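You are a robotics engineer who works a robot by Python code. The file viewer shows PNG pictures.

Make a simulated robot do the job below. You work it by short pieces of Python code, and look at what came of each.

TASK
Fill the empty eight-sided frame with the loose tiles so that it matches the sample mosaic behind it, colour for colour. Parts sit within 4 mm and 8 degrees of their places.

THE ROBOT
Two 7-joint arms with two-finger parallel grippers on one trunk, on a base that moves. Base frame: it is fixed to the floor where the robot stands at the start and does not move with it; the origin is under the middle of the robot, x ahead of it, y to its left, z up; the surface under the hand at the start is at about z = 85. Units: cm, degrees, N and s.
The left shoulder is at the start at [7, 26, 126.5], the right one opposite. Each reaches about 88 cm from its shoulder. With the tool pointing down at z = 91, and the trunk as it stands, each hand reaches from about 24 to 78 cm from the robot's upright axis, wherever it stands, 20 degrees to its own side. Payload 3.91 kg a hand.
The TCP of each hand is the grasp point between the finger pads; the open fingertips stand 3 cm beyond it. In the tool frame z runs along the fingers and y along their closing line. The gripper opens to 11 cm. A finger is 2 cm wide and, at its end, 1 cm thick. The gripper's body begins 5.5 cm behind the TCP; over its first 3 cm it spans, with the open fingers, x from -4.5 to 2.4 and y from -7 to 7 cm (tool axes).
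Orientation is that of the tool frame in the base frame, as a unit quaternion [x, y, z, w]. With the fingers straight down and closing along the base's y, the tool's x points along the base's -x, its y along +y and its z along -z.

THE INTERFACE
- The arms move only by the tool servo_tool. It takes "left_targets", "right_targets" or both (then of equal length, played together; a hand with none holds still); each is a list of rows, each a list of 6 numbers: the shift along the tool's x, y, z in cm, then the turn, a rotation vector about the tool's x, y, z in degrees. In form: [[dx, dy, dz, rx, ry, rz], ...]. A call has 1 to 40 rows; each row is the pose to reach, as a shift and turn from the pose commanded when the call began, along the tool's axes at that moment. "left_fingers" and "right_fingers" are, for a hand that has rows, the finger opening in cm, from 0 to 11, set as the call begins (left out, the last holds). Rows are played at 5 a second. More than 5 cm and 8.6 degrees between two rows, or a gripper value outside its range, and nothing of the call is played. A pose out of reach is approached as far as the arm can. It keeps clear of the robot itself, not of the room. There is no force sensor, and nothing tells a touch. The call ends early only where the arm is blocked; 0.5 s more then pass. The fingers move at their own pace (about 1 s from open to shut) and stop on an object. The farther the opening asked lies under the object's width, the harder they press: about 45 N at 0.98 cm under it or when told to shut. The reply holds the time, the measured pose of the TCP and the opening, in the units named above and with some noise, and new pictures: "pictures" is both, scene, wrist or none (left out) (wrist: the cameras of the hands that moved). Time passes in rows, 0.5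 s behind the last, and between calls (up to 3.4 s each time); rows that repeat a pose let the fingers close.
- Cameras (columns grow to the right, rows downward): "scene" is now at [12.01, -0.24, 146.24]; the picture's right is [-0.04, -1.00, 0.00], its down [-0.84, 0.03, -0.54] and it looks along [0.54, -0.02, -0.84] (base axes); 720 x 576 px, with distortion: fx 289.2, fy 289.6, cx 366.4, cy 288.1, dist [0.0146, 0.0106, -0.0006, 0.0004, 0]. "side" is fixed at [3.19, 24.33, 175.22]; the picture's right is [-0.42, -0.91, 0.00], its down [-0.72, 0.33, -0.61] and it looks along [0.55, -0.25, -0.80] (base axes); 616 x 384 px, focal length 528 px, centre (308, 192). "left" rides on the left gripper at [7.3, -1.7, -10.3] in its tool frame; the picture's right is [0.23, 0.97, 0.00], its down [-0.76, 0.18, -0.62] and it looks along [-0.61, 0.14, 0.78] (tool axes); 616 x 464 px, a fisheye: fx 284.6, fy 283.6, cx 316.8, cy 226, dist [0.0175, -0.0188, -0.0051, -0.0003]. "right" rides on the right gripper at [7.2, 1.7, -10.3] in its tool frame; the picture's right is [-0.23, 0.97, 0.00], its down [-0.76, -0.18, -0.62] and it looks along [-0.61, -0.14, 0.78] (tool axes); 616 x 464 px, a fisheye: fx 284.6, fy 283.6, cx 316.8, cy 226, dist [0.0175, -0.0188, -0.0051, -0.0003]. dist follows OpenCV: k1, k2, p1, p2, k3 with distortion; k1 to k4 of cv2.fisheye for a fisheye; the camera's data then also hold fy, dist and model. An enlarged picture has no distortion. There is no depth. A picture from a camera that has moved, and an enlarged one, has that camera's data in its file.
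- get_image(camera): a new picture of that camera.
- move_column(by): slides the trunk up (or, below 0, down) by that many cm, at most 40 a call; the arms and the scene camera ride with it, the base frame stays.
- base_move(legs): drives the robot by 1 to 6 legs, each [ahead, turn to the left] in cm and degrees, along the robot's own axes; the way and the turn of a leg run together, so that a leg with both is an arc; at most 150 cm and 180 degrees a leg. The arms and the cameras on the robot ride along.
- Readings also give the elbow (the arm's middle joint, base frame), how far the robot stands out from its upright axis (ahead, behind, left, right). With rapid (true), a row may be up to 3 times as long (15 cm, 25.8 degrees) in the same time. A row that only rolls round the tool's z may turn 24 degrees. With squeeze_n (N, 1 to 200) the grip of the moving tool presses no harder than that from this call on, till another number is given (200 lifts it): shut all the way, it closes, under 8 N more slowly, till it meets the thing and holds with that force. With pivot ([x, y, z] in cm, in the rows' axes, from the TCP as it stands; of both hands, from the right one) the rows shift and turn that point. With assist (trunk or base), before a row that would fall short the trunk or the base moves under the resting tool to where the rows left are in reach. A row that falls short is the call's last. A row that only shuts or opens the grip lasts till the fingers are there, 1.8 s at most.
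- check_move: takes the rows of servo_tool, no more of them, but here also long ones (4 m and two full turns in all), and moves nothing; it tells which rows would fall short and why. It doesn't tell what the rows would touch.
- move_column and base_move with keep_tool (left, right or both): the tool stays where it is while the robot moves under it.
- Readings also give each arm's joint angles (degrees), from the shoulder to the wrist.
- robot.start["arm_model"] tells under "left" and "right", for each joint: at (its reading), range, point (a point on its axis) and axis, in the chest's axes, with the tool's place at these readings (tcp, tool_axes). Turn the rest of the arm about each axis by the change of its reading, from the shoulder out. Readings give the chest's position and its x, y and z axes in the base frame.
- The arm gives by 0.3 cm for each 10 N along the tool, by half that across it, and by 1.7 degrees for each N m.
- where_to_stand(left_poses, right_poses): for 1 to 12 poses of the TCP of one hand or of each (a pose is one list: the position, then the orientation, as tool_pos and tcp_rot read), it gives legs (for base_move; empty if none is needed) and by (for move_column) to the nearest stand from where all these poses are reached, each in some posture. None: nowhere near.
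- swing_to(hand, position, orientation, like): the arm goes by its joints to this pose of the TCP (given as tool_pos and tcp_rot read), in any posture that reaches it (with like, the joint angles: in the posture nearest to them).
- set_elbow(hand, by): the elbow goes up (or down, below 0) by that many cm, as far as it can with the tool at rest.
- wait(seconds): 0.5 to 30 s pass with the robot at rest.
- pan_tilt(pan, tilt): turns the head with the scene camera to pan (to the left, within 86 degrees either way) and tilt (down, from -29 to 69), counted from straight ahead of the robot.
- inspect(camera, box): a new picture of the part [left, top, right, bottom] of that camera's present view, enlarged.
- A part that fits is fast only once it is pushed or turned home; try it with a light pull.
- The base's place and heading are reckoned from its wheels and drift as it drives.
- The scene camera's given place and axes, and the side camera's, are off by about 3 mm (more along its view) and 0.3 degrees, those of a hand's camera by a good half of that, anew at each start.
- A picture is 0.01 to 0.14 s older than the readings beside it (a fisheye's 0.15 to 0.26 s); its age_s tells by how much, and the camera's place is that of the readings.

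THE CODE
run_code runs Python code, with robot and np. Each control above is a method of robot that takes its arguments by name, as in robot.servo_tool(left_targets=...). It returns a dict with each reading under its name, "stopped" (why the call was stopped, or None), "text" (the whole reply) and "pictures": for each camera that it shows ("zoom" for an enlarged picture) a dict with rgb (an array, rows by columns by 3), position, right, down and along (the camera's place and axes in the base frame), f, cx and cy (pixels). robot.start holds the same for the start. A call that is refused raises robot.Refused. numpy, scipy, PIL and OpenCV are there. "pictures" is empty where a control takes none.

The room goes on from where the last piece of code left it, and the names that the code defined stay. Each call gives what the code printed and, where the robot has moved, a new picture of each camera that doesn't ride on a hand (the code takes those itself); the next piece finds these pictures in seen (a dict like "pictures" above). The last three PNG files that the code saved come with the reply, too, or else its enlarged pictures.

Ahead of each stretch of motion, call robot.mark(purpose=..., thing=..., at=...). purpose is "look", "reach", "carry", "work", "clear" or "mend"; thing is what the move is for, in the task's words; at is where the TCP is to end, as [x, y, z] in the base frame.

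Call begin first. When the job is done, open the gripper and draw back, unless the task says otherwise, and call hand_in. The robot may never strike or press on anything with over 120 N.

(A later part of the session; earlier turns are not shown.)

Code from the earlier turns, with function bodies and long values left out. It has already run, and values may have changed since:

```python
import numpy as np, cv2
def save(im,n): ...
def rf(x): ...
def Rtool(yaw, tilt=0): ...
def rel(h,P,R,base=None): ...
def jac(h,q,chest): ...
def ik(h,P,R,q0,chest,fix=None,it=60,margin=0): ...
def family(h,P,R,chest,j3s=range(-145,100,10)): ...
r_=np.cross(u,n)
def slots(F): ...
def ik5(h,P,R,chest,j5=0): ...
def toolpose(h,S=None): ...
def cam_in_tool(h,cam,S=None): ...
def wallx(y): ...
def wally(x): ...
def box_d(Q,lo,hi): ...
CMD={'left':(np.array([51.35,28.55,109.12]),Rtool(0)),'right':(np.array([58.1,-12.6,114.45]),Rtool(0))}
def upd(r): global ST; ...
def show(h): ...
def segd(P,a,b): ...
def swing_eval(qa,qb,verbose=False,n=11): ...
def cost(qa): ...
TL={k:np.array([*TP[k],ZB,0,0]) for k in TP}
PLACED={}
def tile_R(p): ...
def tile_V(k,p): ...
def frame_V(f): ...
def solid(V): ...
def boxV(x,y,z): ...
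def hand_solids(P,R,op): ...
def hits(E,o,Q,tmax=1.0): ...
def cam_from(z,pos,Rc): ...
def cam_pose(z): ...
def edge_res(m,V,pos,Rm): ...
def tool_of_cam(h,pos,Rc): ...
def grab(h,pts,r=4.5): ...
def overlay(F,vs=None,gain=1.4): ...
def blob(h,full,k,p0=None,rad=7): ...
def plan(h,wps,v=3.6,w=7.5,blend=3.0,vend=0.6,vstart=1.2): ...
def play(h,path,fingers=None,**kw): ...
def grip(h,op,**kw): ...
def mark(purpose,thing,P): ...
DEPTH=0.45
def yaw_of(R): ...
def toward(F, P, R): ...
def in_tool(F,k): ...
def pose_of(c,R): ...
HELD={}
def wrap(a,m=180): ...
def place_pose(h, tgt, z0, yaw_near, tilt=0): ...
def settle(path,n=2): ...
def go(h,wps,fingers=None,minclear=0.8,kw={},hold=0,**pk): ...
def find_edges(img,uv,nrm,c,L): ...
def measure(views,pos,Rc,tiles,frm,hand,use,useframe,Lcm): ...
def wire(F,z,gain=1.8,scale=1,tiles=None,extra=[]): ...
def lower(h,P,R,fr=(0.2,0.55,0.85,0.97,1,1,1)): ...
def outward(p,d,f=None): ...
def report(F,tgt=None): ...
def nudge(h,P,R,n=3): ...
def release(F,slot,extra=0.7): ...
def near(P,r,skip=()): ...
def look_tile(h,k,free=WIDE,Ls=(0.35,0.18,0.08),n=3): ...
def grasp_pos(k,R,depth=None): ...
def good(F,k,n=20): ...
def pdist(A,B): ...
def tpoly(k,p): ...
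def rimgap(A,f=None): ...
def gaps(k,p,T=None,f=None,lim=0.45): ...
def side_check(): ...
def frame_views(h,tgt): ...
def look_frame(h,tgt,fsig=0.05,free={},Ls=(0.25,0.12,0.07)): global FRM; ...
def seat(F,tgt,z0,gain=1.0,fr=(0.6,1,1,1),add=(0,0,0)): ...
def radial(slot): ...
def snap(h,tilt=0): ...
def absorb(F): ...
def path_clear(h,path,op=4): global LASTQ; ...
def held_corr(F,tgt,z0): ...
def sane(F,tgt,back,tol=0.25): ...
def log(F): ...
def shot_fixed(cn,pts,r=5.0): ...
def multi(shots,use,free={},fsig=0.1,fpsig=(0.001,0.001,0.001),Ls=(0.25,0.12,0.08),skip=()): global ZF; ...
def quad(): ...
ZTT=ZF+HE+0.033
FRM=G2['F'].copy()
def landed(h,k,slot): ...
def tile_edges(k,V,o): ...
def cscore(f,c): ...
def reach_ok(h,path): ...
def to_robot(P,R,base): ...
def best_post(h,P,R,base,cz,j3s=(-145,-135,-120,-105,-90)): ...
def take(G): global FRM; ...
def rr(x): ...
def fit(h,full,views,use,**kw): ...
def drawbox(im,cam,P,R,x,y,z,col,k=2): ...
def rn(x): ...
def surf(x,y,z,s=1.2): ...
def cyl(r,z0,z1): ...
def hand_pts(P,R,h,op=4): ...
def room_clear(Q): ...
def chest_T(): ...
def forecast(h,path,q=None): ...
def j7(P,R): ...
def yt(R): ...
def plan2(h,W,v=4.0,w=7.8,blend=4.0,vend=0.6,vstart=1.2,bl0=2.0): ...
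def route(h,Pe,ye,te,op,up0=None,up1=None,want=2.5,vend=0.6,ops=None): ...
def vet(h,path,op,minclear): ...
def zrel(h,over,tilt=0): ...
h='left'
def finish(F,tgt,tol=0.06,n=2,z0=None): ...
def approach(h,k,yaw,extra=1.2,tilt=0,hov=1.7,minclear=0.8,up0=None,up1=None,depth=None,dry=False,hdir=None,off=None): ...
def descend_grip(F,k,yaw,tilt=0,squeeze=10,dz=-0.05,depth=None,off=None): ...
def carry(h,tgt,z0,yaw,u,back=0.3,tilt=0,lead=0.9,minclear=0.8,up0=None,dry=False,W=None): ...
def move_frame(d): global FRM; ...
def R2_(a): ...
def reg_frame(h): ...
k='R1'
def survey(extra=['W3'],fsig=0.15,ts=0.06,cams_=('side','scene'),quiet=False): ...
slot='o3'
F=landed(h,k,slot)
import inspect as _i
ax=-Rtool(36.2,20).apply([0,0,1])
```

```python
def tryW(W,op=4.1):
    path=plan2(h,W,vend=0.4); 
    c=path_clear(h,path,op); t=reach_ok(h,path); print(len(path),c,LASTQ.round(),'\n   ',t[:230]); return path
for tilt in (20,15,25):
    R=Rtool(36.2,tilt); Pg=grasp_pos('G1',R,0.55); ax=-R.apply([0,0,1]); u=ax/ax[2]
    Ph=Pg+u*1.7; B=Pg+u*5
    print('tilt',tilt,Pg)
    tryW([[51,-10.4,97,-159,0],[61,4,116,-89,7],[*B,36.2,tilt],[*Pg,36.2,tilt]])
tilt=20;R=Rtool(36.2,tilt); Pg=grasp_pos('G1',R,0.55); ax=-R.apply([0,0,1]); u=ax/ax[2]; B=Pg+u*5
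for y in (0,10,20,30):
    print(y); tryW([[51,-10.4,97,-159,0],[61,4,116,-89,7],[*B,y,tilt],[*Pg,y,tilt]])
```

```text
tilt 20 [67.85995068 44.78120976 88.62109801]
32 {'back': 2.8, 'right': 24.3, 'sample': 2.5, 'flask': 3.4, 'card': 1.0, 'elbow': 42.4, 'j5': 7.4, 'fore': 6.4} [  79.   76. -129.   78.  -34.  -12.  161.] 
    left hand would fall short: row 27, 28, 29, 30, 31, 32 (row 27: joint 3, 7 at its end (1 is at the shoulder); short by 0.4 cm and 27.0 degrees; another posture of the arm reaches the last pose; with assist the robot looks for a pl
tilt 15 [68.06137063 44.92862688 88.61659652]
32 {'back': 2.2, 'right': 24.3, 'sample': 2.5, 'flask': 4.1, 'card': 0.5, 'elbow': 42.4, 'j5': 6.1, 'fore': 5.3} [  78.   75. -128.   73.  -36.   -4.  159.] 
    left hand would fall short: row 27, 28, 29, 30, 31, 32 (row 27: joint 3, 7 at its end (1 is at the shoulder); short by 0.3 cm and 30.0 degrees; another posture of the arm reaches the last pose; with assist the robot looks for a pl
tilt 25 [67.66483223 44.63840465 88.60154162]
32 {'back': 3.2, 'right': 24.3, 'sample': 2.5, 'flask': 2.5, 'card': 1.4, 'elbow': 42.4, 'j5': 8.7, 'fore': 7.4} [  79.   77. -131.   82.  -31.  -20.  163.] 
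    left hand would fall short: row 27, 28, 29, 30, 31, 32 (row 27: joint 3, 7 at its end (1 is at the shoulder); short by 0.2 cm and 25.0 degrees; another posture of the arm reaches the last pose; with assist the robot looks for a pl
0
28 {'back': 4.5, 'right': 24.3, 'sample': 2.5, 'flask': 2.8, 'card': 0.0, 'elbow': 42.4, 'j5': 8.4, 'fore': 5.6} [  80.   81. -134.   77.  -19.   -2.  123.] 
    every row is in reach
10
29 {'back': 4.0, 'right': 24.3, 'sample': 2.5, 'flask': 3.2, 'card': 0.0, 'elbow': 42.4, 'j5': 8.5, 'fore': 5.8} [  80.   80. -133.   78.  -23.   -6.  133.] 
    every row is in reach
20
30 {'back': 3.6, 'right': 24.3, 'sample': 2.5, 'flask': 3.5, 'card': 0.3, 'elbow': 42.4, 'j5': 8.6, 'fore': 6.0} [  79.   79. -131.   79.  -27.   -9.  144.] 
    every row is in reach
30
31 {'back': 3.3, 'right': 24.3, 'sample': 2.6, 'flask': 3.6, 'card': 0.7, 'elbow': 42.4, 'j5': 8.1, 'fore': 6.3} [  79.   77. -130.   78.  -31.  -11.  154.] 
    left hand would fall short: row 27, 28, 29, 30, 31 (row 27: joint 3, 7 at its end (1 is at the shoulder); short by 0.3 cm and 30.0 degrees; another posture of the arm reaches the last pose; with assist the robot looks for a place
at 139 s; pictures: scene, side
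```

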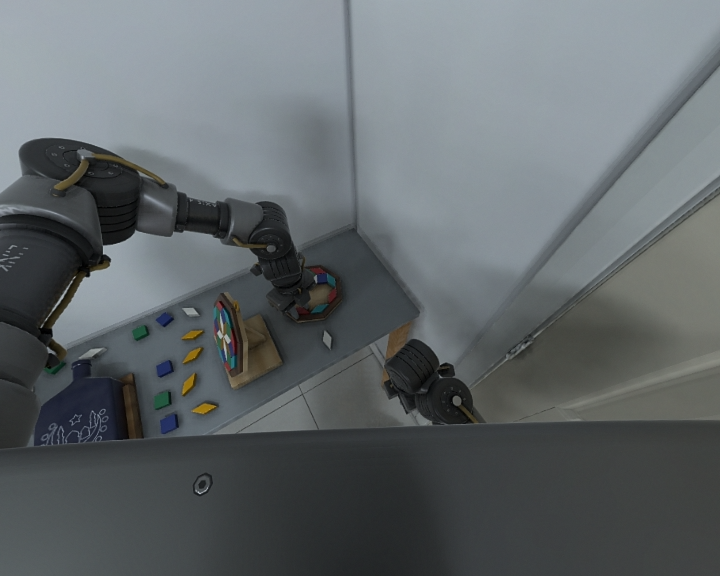

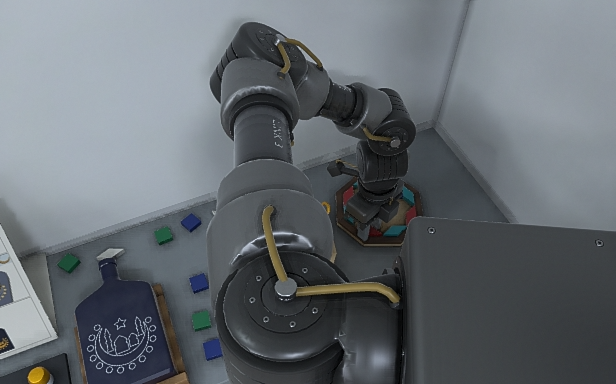

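```python
def rows_of(h,seg):
    rows=[]; prev=np.zeros(3)
    for p,R in seg:
        r=np.array(rel(h,p,R,CMD[h]),float); v=r[3:]; n=np.linalg.norm(v)
        if n>1e-6:
            alt=v*(n-360)/n
            if np.linalg.norm(alt-prev)<np.linalg.norm(v-prev): v=alt
        prev=v; rows.append([float(x) for x in np.r_[r[:3],v]])
    return rows
def reach_ok(h,path):
    return robot.check_move(**{h+'_targets':rows_of(h,path[:40])})['text']
def play(h,path,fingers=None,**kw):
    for i in range(0,len(path),40):
        seg=path[i:i+40]; a={h+'_targets':rows_of(h,seg)}
        if fingers is not None: a[h+'_fingers']=float(fingers)
        r=upd(robot.servo_tool(**a,**kw)); CMD[h]=seg[-1]
        if r['stopped'] or 'short' in r['text']:
            print(r['text']); CMD[h]=toolpose(h); raise RuntimeError('move ended early')
    return r
ax=-Rtool(36.2,20).apply([0,0,1])
p_=approach(h,'G1',36.2,tilt=20,depth=0.55,up1=ax,hdir=ax,dry=True)
rr=np.array(rows_of(h,p_)); print(np.linalg.norm(np.diff(rr[:,3:],axis=0),axis=1).round(1)); print(rr[-1])
```

```text
[[51.0, -10.0, 97.0, -159.0, 0.0], [61.0, 4.0, 116.0, -89.0, 7.0], [67.0, 44.0, 93.0, 36.0, 20.0], [67.0, 44.0, 90.0, 36.0, 20.0]]
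34 rows {'back': 3.3, 'right': 24.3, 'sample': 2.5, 'flask': 3.8, 'card': 1.0, 'elbow': 42.4, 'j5': 7.8, 'fore': 7.4} q [  82.   79. -128.   82.  -38.  -14.  160.]
[0.  2.2 6.8 7.6 7.6 7.6 7.6 7.6 7.6 7.6 7.6 7.6 7.6 7.6 7.6 7.6 7.6 7.6 7.6 7.6 7.6 7.7 7.7 7.7 7.7 7.  5.9 4.9 2.9 0.3 0.  0.  0. ]
[  34.98377716  -45.41970058   -0.78534394  -33.90883884    4.6347231  -192.30658125]
at 139 s; pictures: scene, side
```

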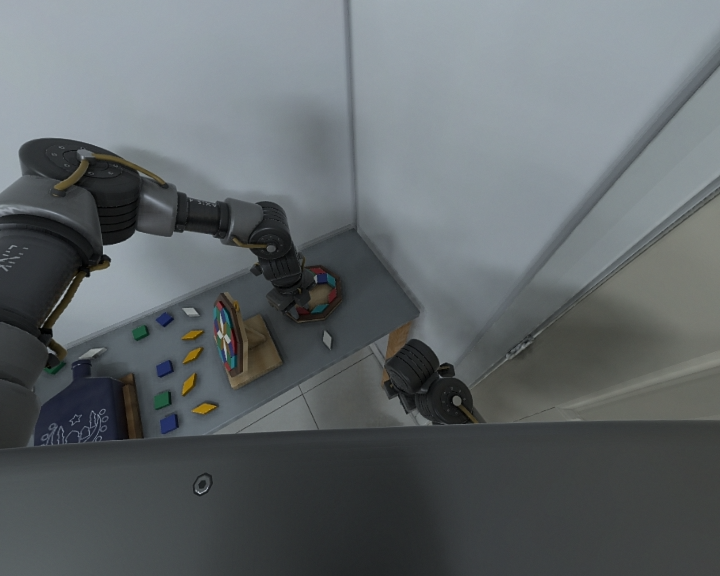

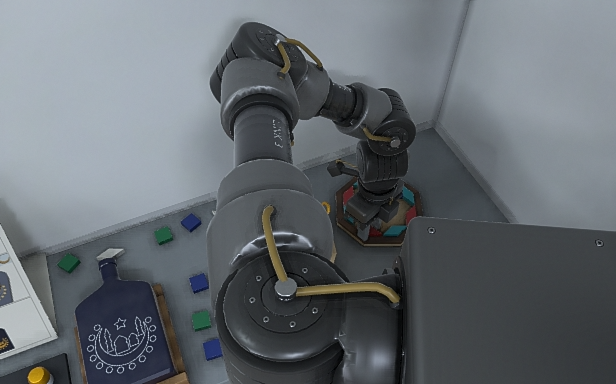

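```python
k='G1'; F=approach(h,k,36.2,tilt=20,depth=0.55,up1=ax,hdir=ax)
save(robot.get_image(camera='left')['pictures']['left']['rgb'],'w.png')
```

```text
[[51.0, -10.0, 97.0, -159.0, 0.0], [61.0, 4.0, 116.0, -89.0, 7.0], [67.0, 44.0, 93.0, 36.0, 20.0], [67.0, 44.0, 90.0, 36.0, 20.0]]
34 rows {'back': 3.3, 'right': 24.3, 'sample': 2.5, 'flask': 3.8, 'card': 1.0, 'elbow': 42.4, 'j5': 7.8, 'fore': 7.4} q [  82.   79. -128.   82.  -38.  -14.  160.]
t 146.5 left [67.31 44.54 90.44] err [-0.05  0.12  0.12] [ 0.09  0.15 -0.07] open 4.13 q [78.5, 79.5, -122.8, 81.8, -39.2, -15.1, 159.5] elbow [44.99, 46.68, 132.01] chest [0.04, -0.08, 135.47] out [41.7, 28.4, 74.9, 33.9]
dcam [ 0.1  -0.06 -0.13 -0.03  0.01 -0.  ] {'G1': (42, 0.03, 0.01), 'W1': (56, 0.01, 0.0)} frame [0. 0. 0.]
 tool-cmd [-0.139  0.045  0.024] [ 0.34  0.24 -0.14] tip z 87.35
 tile moved [-0.01 -0.1   0.13]
at 146 s; pictures: scene, side, w.png.png
```

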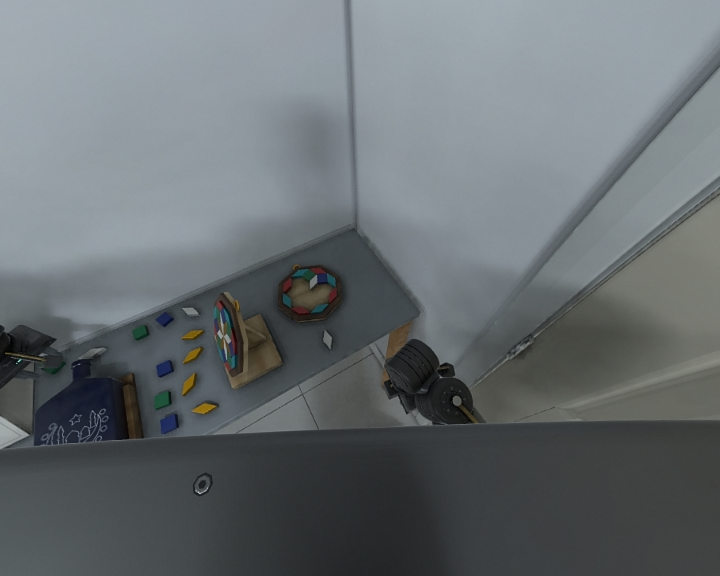

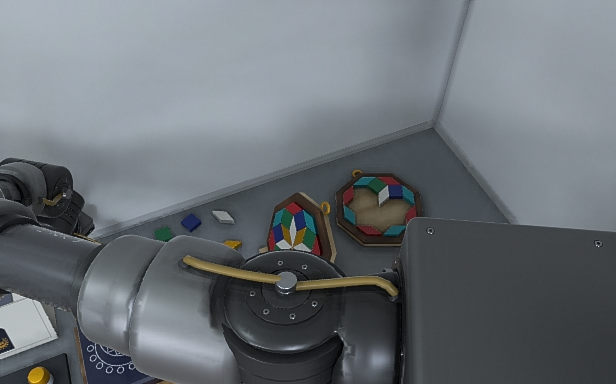

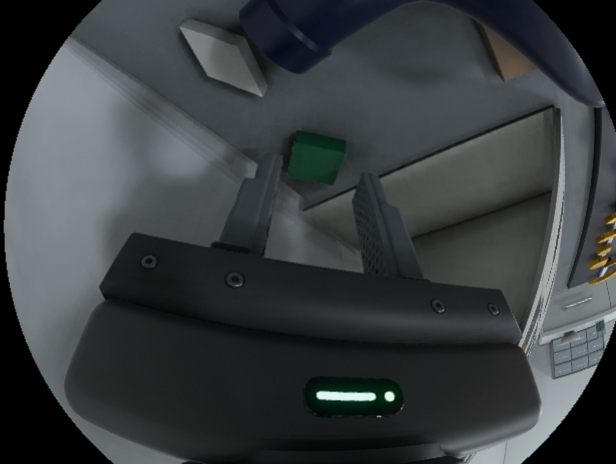

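```python
def bdz(F): return 0.7*(F['tool'][0][2]-CMD[h][0][2])+0.014
F=descend_grip(F,k,36.2,tilt=20,dz=bdz(F),depth=0.55); print(HELD[h][1]); snap(h,20)
save(robot.get_image(camera='left')['pictures']['left']['rgb'],'w')
G=survey()
```

```text
t 148.8 left [67.92 44.72 88.69] err [-0.07  0.08  0.06] [0.04 0.12 0.28] open 2.87 q [72.2, 77.9, -118.3, 78.2, -37.1, -13.8, 159.1] elbow [45.52, 45.87, 130.61] chest [0.07, 0.1, 135.22] out [42.1, 28.4, 75.2, 33.9]
dcam [ 0.   -0.14 -0.18 -0.02  0.01 -0.01] {'G1': (28, 0.03, 0.0), 'W1': (56, 0.01, 0.01)} frame [0. 0. 0.]
 tool-cmd [-0.154  0.014  0.028] [0.18 0.19 0.05] tip z 85.66
 in hand [ 0.196 -0.014  3.384] [-0.35  0.18 -0.11] depth 0.52
[ 0.19572551 -0.01432128  3.38443125]
frame moved [-0.001  0.006 -0.019] now [ 55.25 -15.43  -1.73] cams [ 0.   -0.    0.   -0.   -0.    0.   -0.09 -0.06 -0.   -0.03 -0.   -0.14] F (310, 0.08, -0.0)
  o5 R3 (68, 0.07, 0.03) [-0.11 -0.05] -0.2 {'o6': 0.21, 'o4': 0.18, 'rim4': -0.04, 'rim5': -0.01}
  o6 T3 (86, 0.04, 0.03) [-0.03 -0.08] 0.1 {'o5': 0.21, 'o7': 0.19, 'q6': 0.06, 'rim5': -0.0, 'rim6': 0.02}
  o7 R4 (56, 0.02, 0.0) [ 0.04 -0.06] -0.1 {'o6': 0.19, 'o0': 0.18, 'q6': 0.14, 'q7': 0.12, 's7': 0.19, 'rim6': 0.01, 'rim7': 0.02}
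  o0 T4 (87, 0.04, 0.01) [ 0.05 -0.02] 0.1 {'o7': 0.18, 'q7': 0.1, 'o1': 0.29, 'rim0': 0.05, 'rim7': 0.03}
  q6 B4 (88, 0.07, 0.06) [-0.04 -0.1 ] 0.1 {'o6': 0.06, 'o7': 0.14, 'q7': 0.21, 's7': 0.06, 'rim6': 0.03}
  q7 G4 (86, 0.06, 0.06) [ 0.02 -0.02] 0.4 {'o7': 0.12, 'o0': 0.1, 'q6': 0.21, 's7': 0.17, 'rim7': 0.08}
  s7 W4 (112, 0.03, -0.03) [-0.04 -0.12] -0.1 {'o7': 0.19, 'q6': 0.06, 'q7': 0.17}
  o1 R2 (96, 0.04, 0.02) [-0.08  0.09] -0.1 {'o0': 0.29, 'o2': 0.1, 'rim0': 0.13, 'rim1': 0.03}
  o2 T1 (63, 0.07, 0.01) [0.01 0.09] -0.3 {'o1': 0.1, 'o3': 0.22, 'rim1': -0.0, 'rim2': -0.01}
  o4 T2 (56, 0.03, -0.01) [-0.1  0. ] 0.1 {'o5': 0.18, 'o3': 0.22, 'rim3': -0.01, 'rim4': -0.01}
  o3 R1 (56, 0.1, -0.01) [-0.05  0.03] 0.8 {'o2': 0.22, 'o4': 0.22, 'rim2': 0.01, 'rim3': 0.02}
at 149 s; pictures: scene, side, w.png
```

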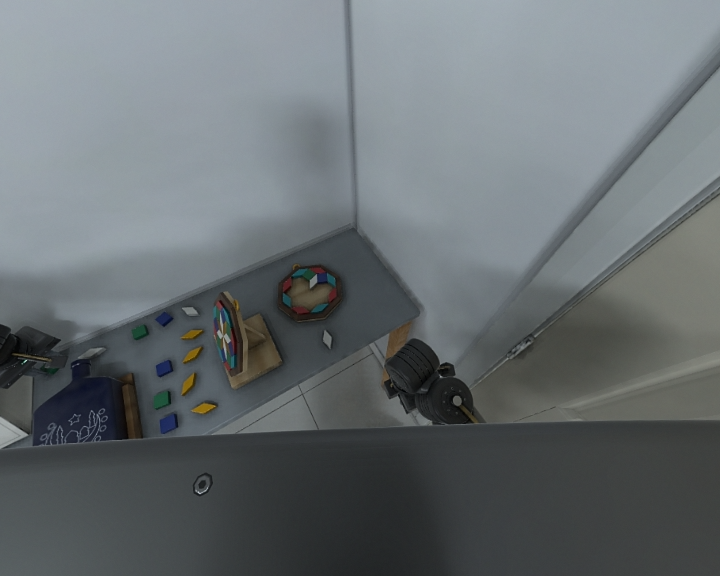

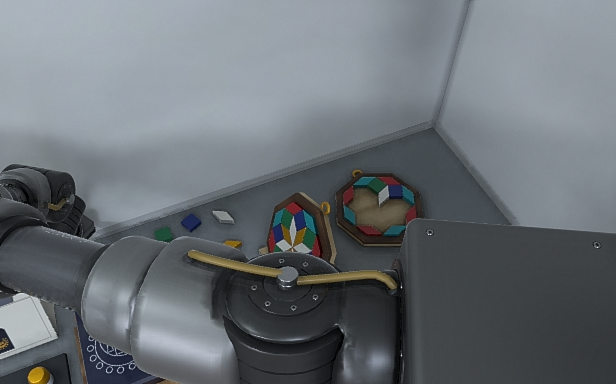

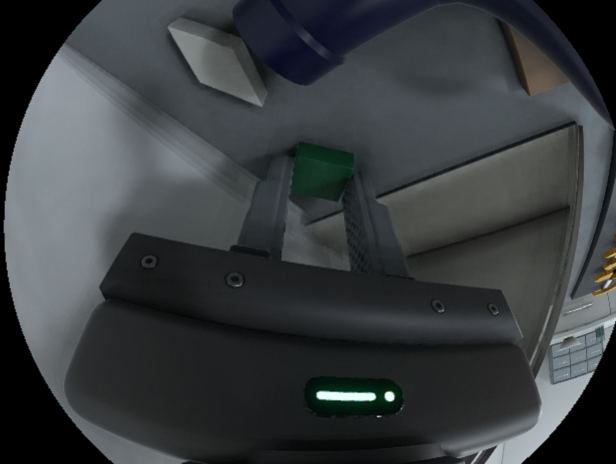

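```python
take(G)
slot='q5'
for d in (0,0.04,0.06,0.08):
    tgt=outward(slots(FRM)[slot][0],d); print(d,tgt.round(2),gaps(k,tgt))
tgt=outward(slots(FRM)[slot][0],0.07); z0=zrel(h,ZTT,20); print(z0)
p_=carry(h,tgt,z0,-68.7,radial(slot),back=0.45,tilt=20,up0=ax,dry=True)
```

```text
0 [ 53.15 -20.1  290.77] {'o5': 0.2, 'o6': 0.15, 'q6': 0.11, 'rim5': 0.11}
0.04 [ 53.13 -20.14 290.77] {'o5': 0.17, 'o6': 0.12, 'q6': 0.11, 'rim5': 0.07}
0.06 [ 53.12 -20.15 290.77] {'o5': 0.16, 'o6': 0.11, 'q6': 0.11, 'rim5': 0.05}
0.08 [ 53.12 -20.17 290.77] {'o5': 0.15, 'o6': 0.09, 'q6': 0.11, 'rim5': 0.03}
86.45433086655481
no route with full margin; best -0.03
[[61.0, 40.0, 111.0, 36.0, 20.0], [56.0, 4.0, 116.0, -25.0, 20.0], [53.0, -18.0, 102.0, -69.0, 20.0], [53.0, -18.0, 92.0, -69.0, 20.0]]
32 rows {'back': 2.9, 'right': 18.0, 'sample': 5.2, 'flask': 3.3, 'card': 1.1, 'elbow': 54.8, 'j5': 7.7, 'fore': 7.1} q [-65. 146.  34. 119. -19.  -9. 122.]
Traceback (most recent call last):
  File "code106", line 6, in <module>
    p_=carry(h,tgt,z0,-68.7,radial(slot),back=0.45,tilt=20,up0=ax,dry=True)
  File "code93", line 7, in carry
    path+=[(Pm+(Pe-Pm)*f,Rt) for f in(0.55,0.88,1,1,1)]; vet(h,path,WID[kind(k)],minclear)
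                                                         ~~~^^^^^^^^^^^^^^^^^^^^^^^^^^^^^^
  File "code82", line 54, in vet
    assert 'every row is in reach' in t,t
           ^^^^^^^^^^^^^^^^^^^^^^^^^^^^
AssertionError: left hand would fall short: row 7, 8, 9, 10, 11, 12, 13, 14, 15, 16, 17, 18, 19, 20, 21, 22, 23, 24, 25, 26, 27, 28, 29, 30, 31, 32 (row 7: joint 5, 7 at its end (1 is at the shoulder); short by 1.8 cm and 0.0 degrees; another posture of the arm reaches the last pose; with assist the robot looks for a place from which the rows are in reach)
at 149 s; pictures: scene, side
```

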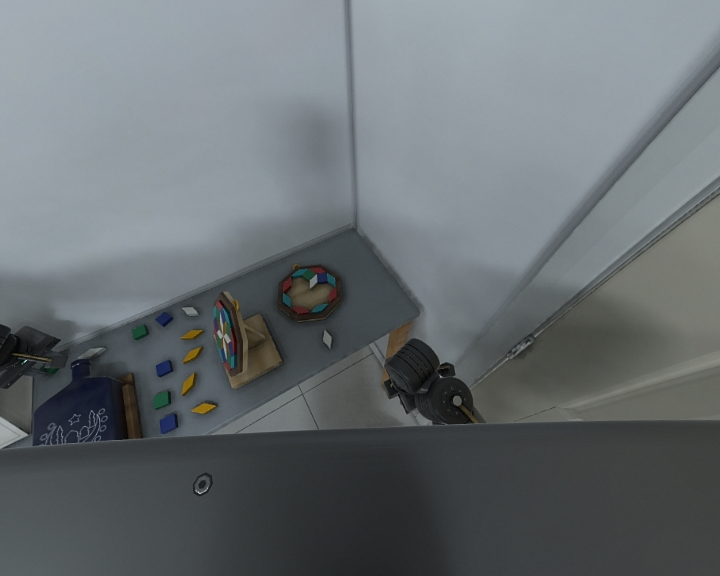

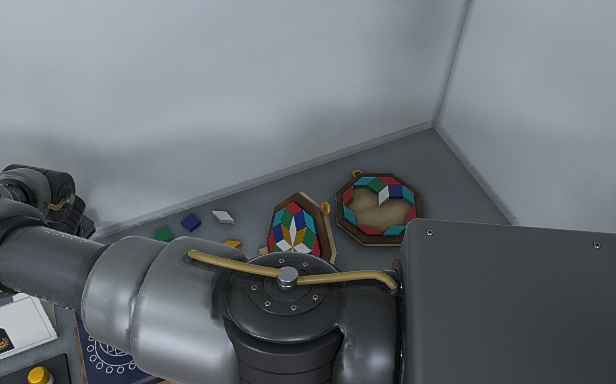

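```python
P0=CMD[h][0]; A=P0+ax/ax[2]*4.5; print(A)
for W_ in ([[*A,36.2,20],[63,4,114,-35,20]],[[*A,36.2,20],[61,4,114,-35,20]],[[*A,36.2,20],[63,4,112,-35,20]],[[*A,36.2,20],[64,12,112,-15,20],[60,-6,110,-50,20]]):
    try: p_=carry(h,tgt,z0,-68.7,radial(slot),back=0.45,tilt=20,W=W_,dry=True)
    except AssertionError as e: print('  FAIL',str(e)[:250])
```

```text
[66.66424683 43.66901321 93.12777645]
[[67.0, 44.0, 93.0, 36.0, 20.0], [63.0, 4.0, 114.0, -35.0, 20.0], [53.0, -18.0, 93.0, -69.0, 20.0], [53.0, -18.0, 92.0, -69.0, 20.0]]
29 rows {'back': 2.9, 'right': 18.0, 'sample': 1.2, 'flask': 1.8, 'card': 1.1, 'elbow': 44.8, 'j5': 7.7, 'fore': 7.1} q [  75.   20. -107.   89.  -49.  -22.  113.]
[[67.0, 44.0, 93.0, 36.0, 20.0], [61.0, 4.0, 114.0, -35.0, 20.0], [53.0, -18.0, 93.0, -69.0, 20.0], [53.0, -18.0, 92.0, -69.0, 20.0]]
29 rows {'back': 2.9, 'right': 18.0, 'sample': 0.9, 'flask': 1.7, 'card': 1.1, 'elbow': 44.9, 'j5': 7.7, 'fore': 7.1} q [  75.   20. -107.   89.  -49.  -22.  112.]
[[67.0, 44.0, 93.0, 36.0, 20.0], [63.0, 4.0, 112.0, -35.0, 20.0], [53.0, -18.0, 93.0, -69.0, 20.0], [53.0, -18.0, 92.0, -69.0, 20.0]]
29 rows {'back': 2.9, 'right': 18.0, 'sample': 0.9, 'flask': 1.5, 'card': 1.1, 'elbow': 44.8, 'j5': 7.6, 'fore': 7.0} q [  76.   20. -108.   89.  -48.  -22.  113.]
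[[67.0, 44.0, 93.0, 36.0, 20.0], [64.0, 12.0, 112.0, -15.0, 20.0], [60.0, -6.0, 110.0, -50.0, 20.0], [53.0, -18.0, 93.0, -69.0, 20.0], [53.0, -18.0, 92.0, -69.0, 20.0]]
29 rows {'back': 2.9, 'right': 18.0, 'sample': 2.9, 'flask': 2.2, 'card': 1.1, 'elbow': 44.9, 'j5': 7.7, 'fore': 7.1} q [  75.   20. -107.   89.  -49.  -22.  112.]
at 149 s; pictures: scene, side
```

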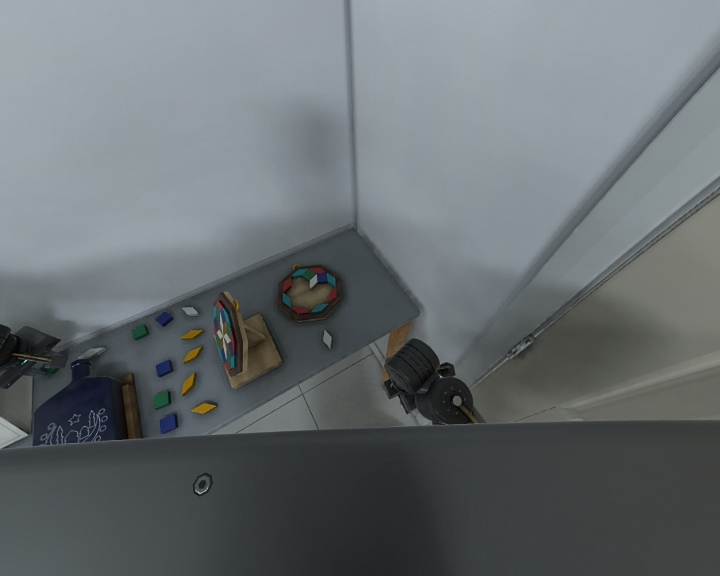

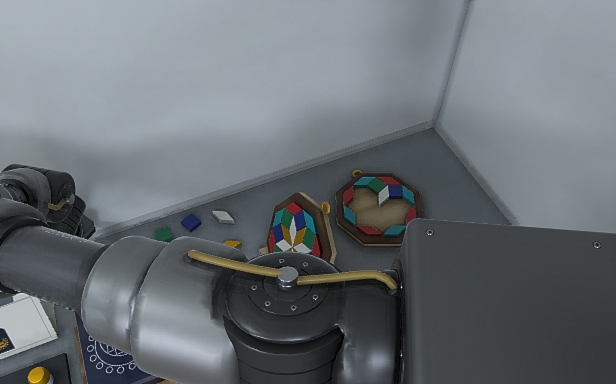

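```python
def best_u(k,tgt,back=0.5):
    res=[]
    for a in np.arange(0,360,7.5):
        u=np.array([np.cos(np.radians(a)),np.sin(np.radians(a))]); p=tgt.copy(); p[:2]-=u*back
        g=gaps(k,p); g={a_:b_ for a_,b_ in g.items()}
        res.append((min(g.values()) if g else 9,a,u,g))
    res.sort(key=lambda r:-r[0]); print('u',res[0][1],res[0][3]); return res[0][2]
u=best_u(k,tgt); print(u,radial(slot))
```

```text
u 270.0 {'o5': 0.33, 'q6': 0.32}
[-0. -1.] [-0.41047553 -0.91187161]
at 149 s; pictures: none, as the robot has not moved
```

```python
W_=[[*A,36.2,20],[64,12,112,-15,20],[60,-6,110,-50,20]]
F=carry(h,tgt,z0,-68.7,u,back=0.5,tilt=20,W=W_); absorb(F)
save(wire(F,F['views'][0]),'w')
```

```text
[[67.0, 44.0, 93.0, 36.0, 20.0], [64.0, 12.0, 112.0, -15.0, 20.0], [60.0, -6.0, 110.0, -50.0, 20.0], [53.0, -18.0, 93.0, -69.0, 20.0], [53.0, -18.0, 92.0, -69.0, 20.0]]
29 rows {'back': 2.9, 'right': 18.1, 'sample': 2.7, 'flask': 2.2, 'card': 1.1, 'elbow': 45.0, 'j5': 7.7, 'fore': 7.1} q [  75.   21. -107.   89.  -49.  -23.  113.]
t 154.7 left [ 52.74 -18.84  90.77] err [-0.01 -0.08  0.  ] [0.36 0.05 0.41] open 2.86 q [77.3, 19.3, -111.7, 89.2, -45.7, -20.8, 114.9] elbow [54.61, 10.26, 126.55] chest [0.1, 0.03, 135.71] out [59.1, 28.4, 43.5, 34.0]
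dcam [-0.03  0.22 -0.07 -0.01  0.02  0.12] {'T3': (16, 0.03, -0.01), 'R3': (36, 0.02, 0.02), 'B4': (5, 0.01, 0.0), 'W4': (55, 0.03, -0.03), 'R4': (13, 0.01, -0.01), 'T2': (42, 0.05, 0.04), 'G4': (42, 0.03, 0.02), 'T4': (42, 0.02, 0.01), 'R1': (28, 0.01, 0.01), 'R2': (55, 0.03, 0.02), 'T1': (28, 0.02, -0.0), 'G1': (27, 0.05, -0.04), 'F': (178, 0.08, -0.01)} frame [-0.001 -0.001 -0.002]
 tool-cmd [-0.093 -0.012  0.046] [ 0.2  -0.15  0.31] tip z 87.82
 held G1 [ 53.05 -19.68 -69.    87.     1.03   0.12] dheld [-0.02  0.    0.   -0.01  0.87  0.08]
 err [-0.072  0.481] 0.24
 gaps {'o5': 0.23, 'q6': 0.37, 'rim5': 0.44}
at 155 s; pictures: scene, side, w.png
```

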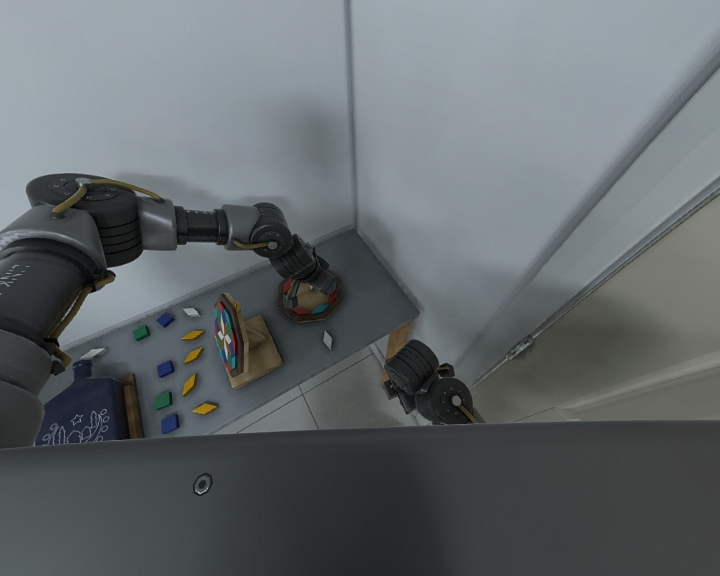

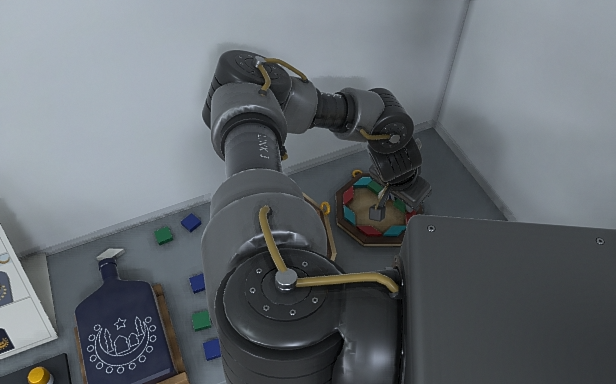

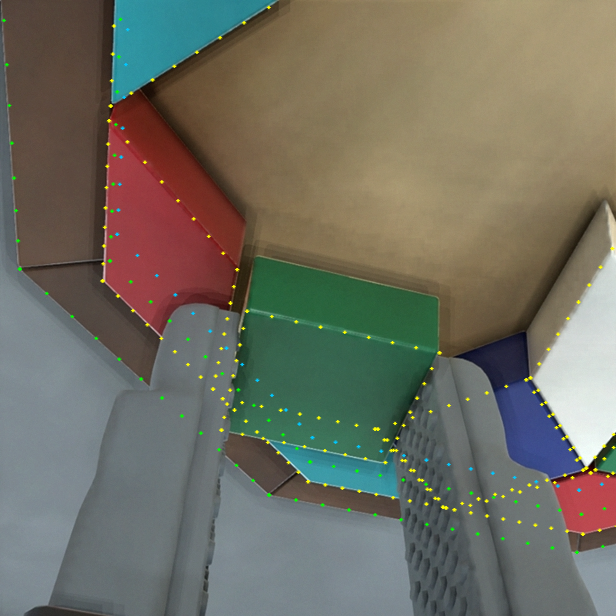

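```python
assert sane(F,tgt,0.5)
F=seat(F,tgt,z0); F=finish(F,tgt,tol=0.08,n=1)
save(wire(F,F['views'][0]),'w')
```

```text
step [ 0.072 -0.481 -0.548] 0.0
dcam [-0.05  0.11 -0.12 -0.03 -0.08  0.16] {'T3': (16, 0.01, -0.01), 'R3': (36, 0.01, 0.0), 'B4': (6, 0.03, 0.03), 'W4': (56, 0.02, -0.02), 'R4': (14, 0.01, -0.01), 'T2': (42, 0.05, 0.04), 'G4': (42, 0.03, 0.02), 'R1': (28, 0.01, 0.01), 'T4': (42, 0.02, 0.01), 'R2': (56, 0.01, 0.0), 'T1': (35, 0.01, 0.0), 'G1': (27, 0.07, -0.03), 'F': (181, 0.07, -0.02)} frame [-0.    -0.    -0.005]
 tool-cmd [-0.    -0.011  0.129] [ 0.17 -0.2   0.37] tip z 87.35
 held G1 [ 53.22 -20.16 -68.95  86.54   1.04   0.08] dheld [-0.02  0.    0.   -0.02  0.91  0.09]
 err [0.096 0.001] 0.29
 gaps {'o5': 0.22, 'o6': 0.05, 'q6': 0.02, 'rim5': 0.08}
step [-0.146 -0.002  0.   ] 0.0
dcam [-0.06  0.05 -0.04  0.01 -0.04  0.02] {'T3': (17, 0.02, -0.02), 'R3': (32, 0.02, 0.01), 'B4': (6, 0.02, 0.02), 'W4': (56, 0.01, -0.0), 'R4': (14, 0.01, -0.0), 'T2': (42, 0.05, 0.04), 'G4': (42, 0.02, 0.01), 'R1': (28, 0.01, 0.0), 'T4': (42, 0.02, 0.02), 'R2': (56, 0.01, 0.0), 'T1': (35, 0.01, 0.0), 'G1': (27, 0.07, -0.03), 'F': (179, 0.08, -0.01)} frame [-0.    -0.001 -0.001]
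 tool-cmd [-0.054  0.021  0.075] [ 0.16 -0.19  0.37] tip z 87.30
 held G1 [ 53.01 -20.13 -68.94  86.48   1.09   0.11] dheld [-0.02  0.    0.   -0.02  0.97  0.1 ]
 err [-0.105  0.032] 0.29
 gaps {'o5': 0.05, 'o6': 0.15, 'q6': 0.22, 'rim5': 0.02}
at 156 s; pictures: scene, side, w.png
```

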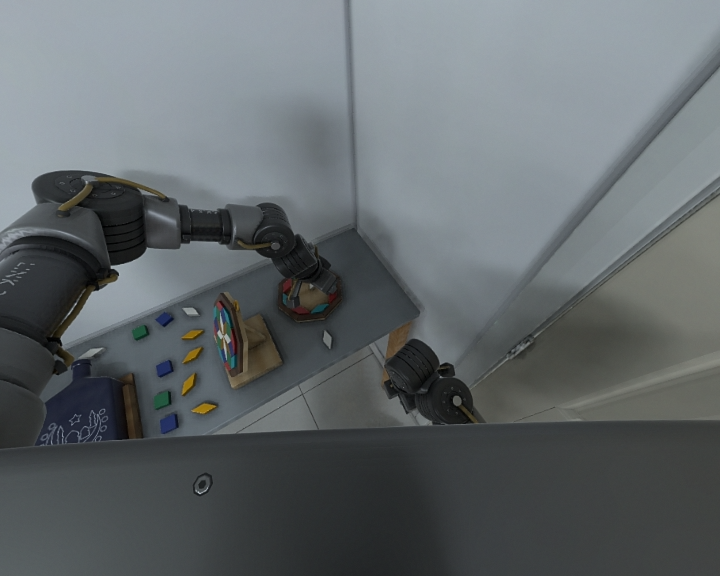

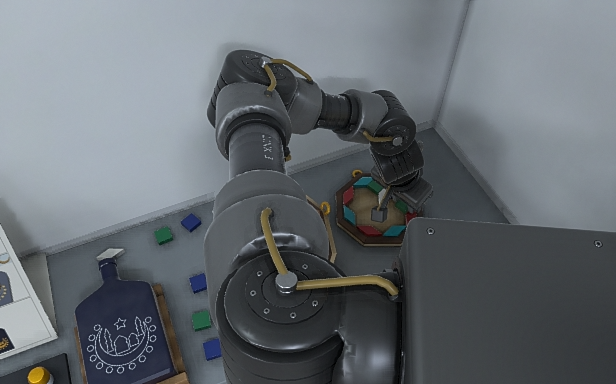

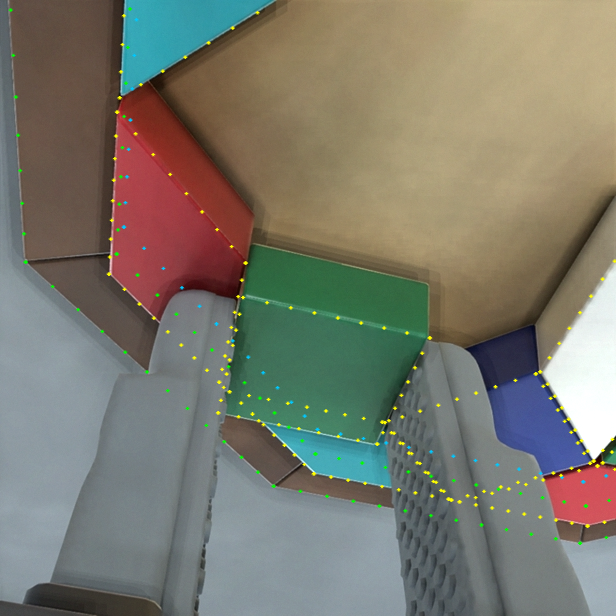

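```python
def finish(F,tgt,tol=0.1,n=1,z0=None):
    h=F['h']; k=HELD[h][0]
    for i in range(n):
        e=F['T'][k][:2]-tgt[:2]
        if np.linalg.norm(e)<tol: break
        F=seat(F,tgt,F['T'][k][3] if z0 is None else z0,fr=(1,1,1))
    return F
absorb(F); release(F,slot); F=landed(h,k,slot)
save(wire(F,F['views'][0]),'w')
ax=-CMD[h][1].apply([0,0,1])
for kk,y in (('B2',-92),('B3',-96)):
    try: approach(h,kk,y,dry=True)
    except AssertionError as e: print('FAIL',str(e)[:200])
```

```text
landed G1 [ 0.05  0.04 -0.01] (42, 0.03, 0.02) vs slot [-0.09  0.01] {'o5': 0.09, 'o6': 0.16, 'q6': 0.2, 'rim5': 0.07}
[[53.0, -19.0, 97.0, -69.0, 20.0], [56.0, 4.0, 112.0, -81.0, 10.0], [54.0, 24.0, 93.0, -92.0, 0.0], [54.0, 24.0, 90.0, -92.0, 0.0]]
22 rows {'back': 12.1, 'right': 18.7, 'sample': 2.9, 'flask': 5.1, 'card': 17.8, 'elbow': 43.7, 'j5': 12.4, 'fore': 9.9} q [  84.   69. -126.  110.  -50.  -15.   64.]
[[53.0, -19.0, 97.0, -69.0, 20.0], [56.0, 4.0, 112.0, -82.0, 11.0], [41.0, 25.0, 93.0, -96.0, 0.0], [41.0, 25.0, 90.0, -96.0, 0.0]]
23 rows {'back': 12.3, 'right': 18.7, 'sample': 2.8, 'flask': 3.3, 'card': 23.4, 'elbow': 43.7, 'j5': 13.6, 'fore': 9.9} q [  75.   75. -129.  131.  -47.  -35.   67.]
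at 157 s; pictures: scene, side, w.png
```

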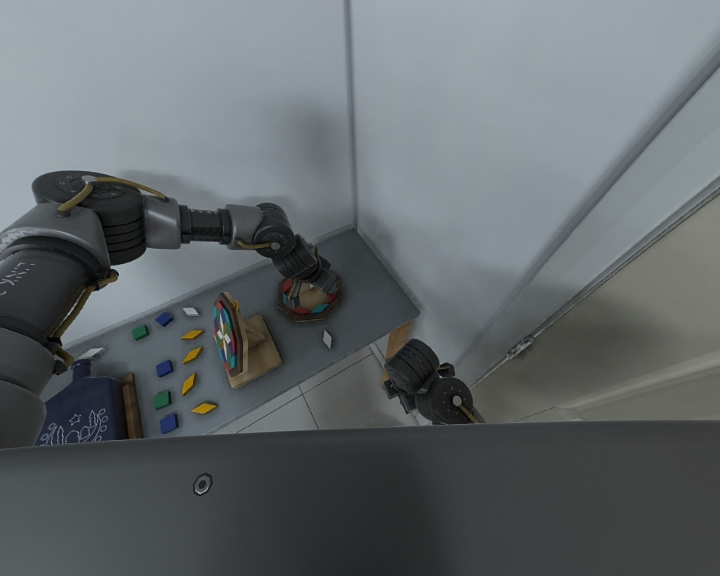

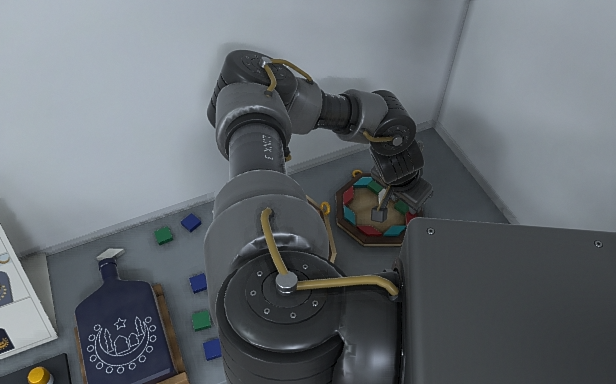

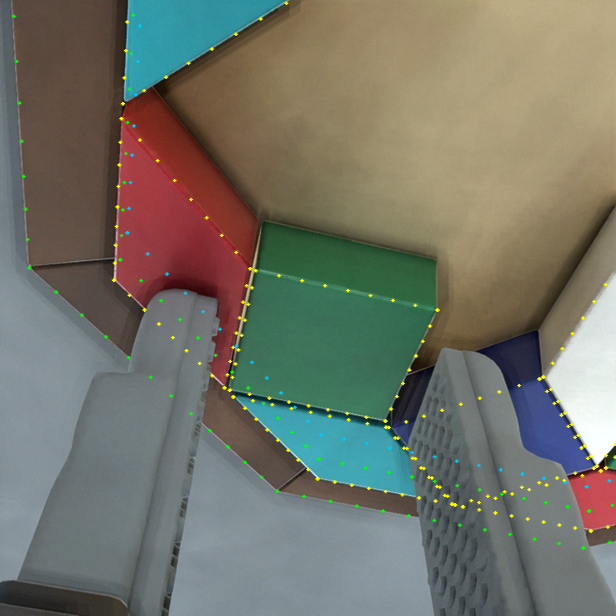

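```python
k='B2'; F=approach(h,k,-92)
assert good(F,k) and np.abs((F['T'][k]-TL[k])[:2]).max()<0.4
F=descend_grip(F,k,-92,dz=bdz(F)); snap(h)
G=survey()
save(robot.get_image(camera='left')['pictures']['left']['rgb'],'w')
```

```text
[[53.0, -19.0, 97.0, -69.0, 20.0], [56.0, 4.0, 112.0, -81.0, 10.0], [54.0, 24.0, 93.0, -92.0, 0.0], [54.0, 24.0, 90.0, -92.0, 0.0]]
22 rows {'back': 12.1, 'right': 18.7, 'sample': 2.9, 'flask': 5.1, 'card': 17.8, 'elbow': 43.7, 'j5': 12.4, 'fore': 9.9} q [  84.   69. -126.  110.  -50.  -15.   64.]
t 161.4 left [54.14 23.74 90.36] err [-0.02 -0.05  0.1 ] [-0.08 -0.08  0.22] open 4.15 q [82.1, 69.6, -123.3, 110.2, -51.8, -15.6, 63.9] elbow [49.39, 41.71, 131.66] chest [0.07, 0.05, 135.42] out [42.4, 28.4, 68.3, 33.9]
dcam [ 0.12  0.15 -0.13  0.02 -0.01  0.03] {'B2': (42, 0.04, 0.03), 'Y2': (16, 0.01, -0.01), 'G3': (56, 0.05, 0.03), 'Y3': (39, 0.04, -0.04)} frame [0. 0. 0.]
 tool-cmd [-0.069  0.106  0.248] [-0.16 -0.18  0.16] tip z 87.51
 tile moved [-0.   0.  -0.3]
t 163.7 left [54.13 23.73 88.71] err [-0.1   0.04  0.21] [ 0.02  0.47 -0.18] open 2.89 q [79.2, 67.8, -123.4, 107.4, -49.1, -15.4, 62.3] elbow [49.62, 40.73, 130.61] chest [0.04, 0.04, 135.42] out [42.7, 28.4, 67.8, 34.0]
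dcam [ 0.14  0.24 -0.07  0.05  0.    0.04] {'B2': (28, 0.03, 0.03), 'Y2': (14, 0.01, -0.01), 'G3': (56, 0.07, -0.0), 'Y3': (42, 0.05, -0.05)} frame [0. 0. 0.]
 tool-cmd [-0.109  0.066  0.082] [-0.07  0.11 -0.24] tip z 85.58
 in hand [-0.01   0.023  3.169] [90.08  0.29 -0.1 ] depth 0.43
frame moved [-0.004 -0.    -0.005] now [ 55.25 -15.43  -1.74] cams [ 0.   -0.   -0.   -0.   -0.    0.   -0.1  -0.07  0.01 -0.04 -0.   -0.13] F (298, 0.08, -0.02)
  o5 R3 (69, 0.04, 0.02) [-0.1  -0.04] -0.3 {'o6': 0.21, 'o4': 0.16, 'q5': 0.1, 'rim4': -0.03, 'rim5': -0.01}
  o6 T3 (58, 0.03, 0.02) [-0.02 -0.08] 0.2 {'o5': 0.21, 'o7': 0.19, 'q6': 0.06, 'q5': 0.18, 'rim5': -0.01, 'rim6': 0.01}
  o7 R4 (56, 0.01, -0.0) [ 0.04 -0.06] -0.1 {'o6': 0.19, 'o0': 0.18, 'q6': 0.12, 'q7': 0.12, 's7': 0.19, 'rim6': 0.02, 'rim7': 0.02}
  o0 T4 (86, 0.04, 0.01) [ 0.05 -0.02] 0.1 {'o7': 0.18, 'q7': 0.1, 'o1': 0.3, 'rim0': 0.05, 'rim7': 0.03}
  q6 B4 (84, 0.08, 0.06) [-0.03 -0.09] 0.3 {'o6': 0.06, 'o7': 0.12, 'q7': 0.19, 's7': 0.05, 'q5': 0.21, 'rim6': 0.03}
  q7 G4 (86, 0.06, 0.05) [ 0.02 -0.02] 0.4 {'o7': 0.12, 'o0': 0.1, 'q6': 0.19, 's7': 0.17, 'rim7': 0.08}
  s7 W4 (112, 0.04, -0.03) [-0.04 -0.12] 0.0 {'o7': 0.19, 'q6': 0.05, 'q7': 0.17}
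  o1 R2 (96, 0.05, 0.03) [-0.08  0.09] -0.0 {'o0': 0.3, 'o2': 0.1, 'rim0': 0.13, 'rim1': 0.03}
  o2 T1 (62, 0.06, -0.0) [0.   0.09] -0.3 {'o1': 0.1, 'o3': 0.22, 'rim1': -0.0, 'rim2': -0.01}
  o4 T2 (56, 0.04, -0.01) [-0.1 -0. ] 0.1 {'o5': 0.16, 'o3': 0.21, 'rim3': -0.01, 'rim4': -0.01}
  o3 R1 (56, 0.11, -0.0) [-0.05  0.02] 0.8 {'o2': 0.22, 'o4': 0.21, 'rim2': 0.01, 'rim3': 0.02}
  q5 G1 (85, 0.08, 0.07) [-0.09 -0.01] 0.1 {'o5': 0.1, 'o6': 0.18, 'q6': 0.21, 'rim5': 0.06}
at 164 s; pictures: scene, side, w.png
```

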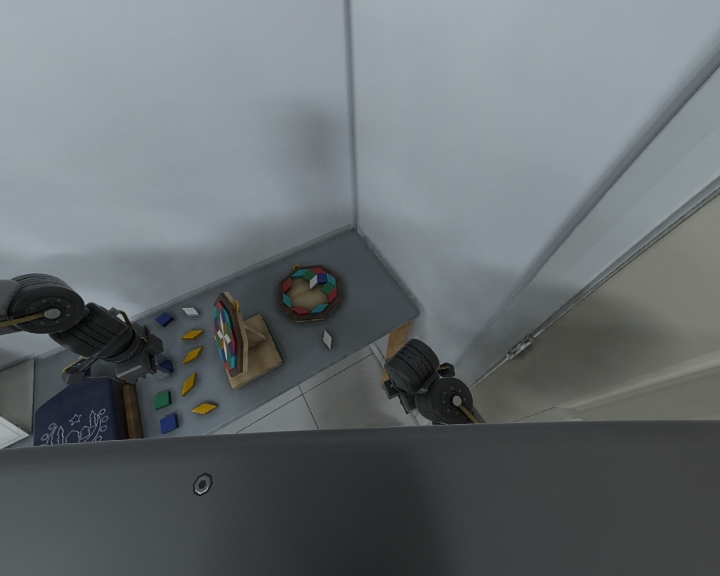

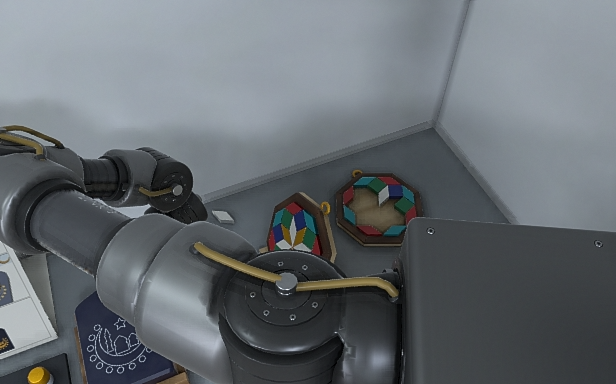

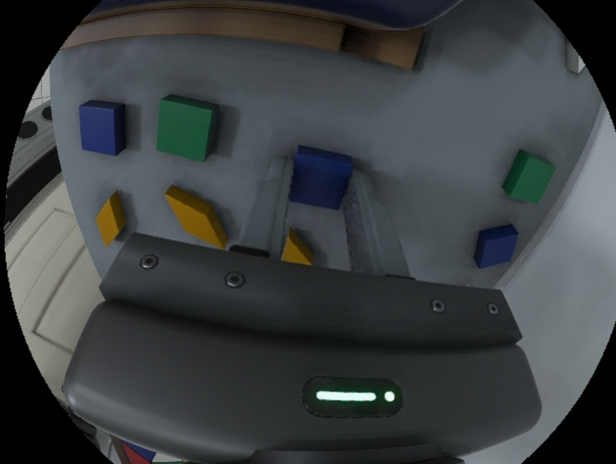

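```python
take(G); slot='q4'
tgt=outward(slots(FRM)[slot][0],0.07); print(tgt.round(2),gaps(k,tgt)); z0=zrel(h,ZTT); u=best_u(k,tgt)
assert min(gaps(k,tgt).values())>0.02
F=carry(h,tgt,z0,-113.7,u,back=0.5); absorb(F)
if sane(F,tgt,0.5): F=seat(F,tgt,z0)
save(wire(F,F['views'][0]),'w')
```

```text
[ 50.39 -17.27 245.76] {'o5': 0.1, 'o4': 0.12, 'q5': 0.09, 'rim4': 0.04}
u 225.0 {'o4': 0.3, 'q5': 0.29}
[[54.0, 24.0, 93.0, -92.0, -0.0], [64.0, 4.0, 108.0, -103.0, -0.0], [51.0, -16.0, 93.0, -114.0, 0.0], [51.0, -16.0, 92.0, -114.0, 0.0]]
23 rows {'back': 4.6, 'right': 18.9, 'sample': 3.3, 'flask': 3.6, 'card': 17.8, 'elbow': 37.6, 'j5': 5.9, 'fore': 12.9} q [  81.    9. -115.   79.  -63.   -4.   76.]
t 168.6 left [ 50.74 -17.    90.63] err [ 0.02 -0.11  0.02] [0.13 0.22 0.05] open 2.88 q [81.1, 9.3, -114.8, 79.6, -62.7, -3.9, 76.6] elbow [53.2, 3.66, 128.42] chest [0.05, 0.01, 135.42] out [58.3, 28.4, 37.1, 33.9]
dcam [-0.05  0.15 -0.02 -0.1  -0.02  0.04] {'R3': (22, 0.01, -0.01), 'T2': (29, 0.02, 0.01), 'W4': (56, 0.03, -0.03), 'R1': (56, 0.22, 0.22), 'T3': (11, 0.01, -0.0), 'B4': (39, 0.05, 0.04), 'G4': (44, 0.07, 0.06), 'R4': (28, 0.01, 0.0), 'T1': (41, 0.06, 0.06), 'R2': (42, 0.01, -0.01), 'T4': (42, 0.03, -0.01), 'B2': (28, 0.05, 0.05), 'F': (190, 0.09, -0.0)} frame [-0.003  0.     0.001]
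 tool-cmd [-0.063 -0.006  0.104] [-0.2   0.01  0.05] tip z 87.71
 held B2 [ 50.67 -16.95 -24.31  87.    -0.77   0.2 ] dheld [-0.02 -0.   -0.02 -0.07 -0.6   0.12]
 err [0.28  0.321] -0.07
 gaps {'o4': 0.23, 'q5': 0.29, 'rim4': 0.41}
step [-0.28  -0.321 -0.625] 0.0
dcam [ 0.02  0.2  -0.06 -0.14 -0.04  0.06] {'R3': (20, 0.01, -0.01), 'T2': (31, 0.01, 0.0), 'G1': (3, 0.03, -0.01), 'W4': (56, 0.03, -0.03), 'R1': (56, 0.17, 0.17), 'T3': (13, 0.02, -0.0), 'B4': (40, 0.05, 0.05), 'G4': (44, 0.06, 0.06), 'R4': (28, 0.01, -0.0), 'T1': (42, 0.06, 0.05), 'R2': (42, 0.02, -0.01), 'T4': (42, 0.03, 0.01), 'B2': (28, 0.05, 0.05), 'F': (196, 0.09, -0.03)} frame [-0.002  0.    -0.002]
 tool-cmd [-0.085 -0.006  0.157] [-0.14  0.01  0.03] tip z 87.14
 held B2 [ 50.37 -17.27 -24.32  86.42  -0.73   0.2 ] dheld [-0.02 -0.   -0.02 -0.07 -0.61  0.11]
 err [-0.023  0.005] -0.08
 gaps {'o5': 0.08, 'o4': 0.08, 'q5': 0.11, 'rim4': 0.02}
at 170 s; pictures: scene, side, w.png
```

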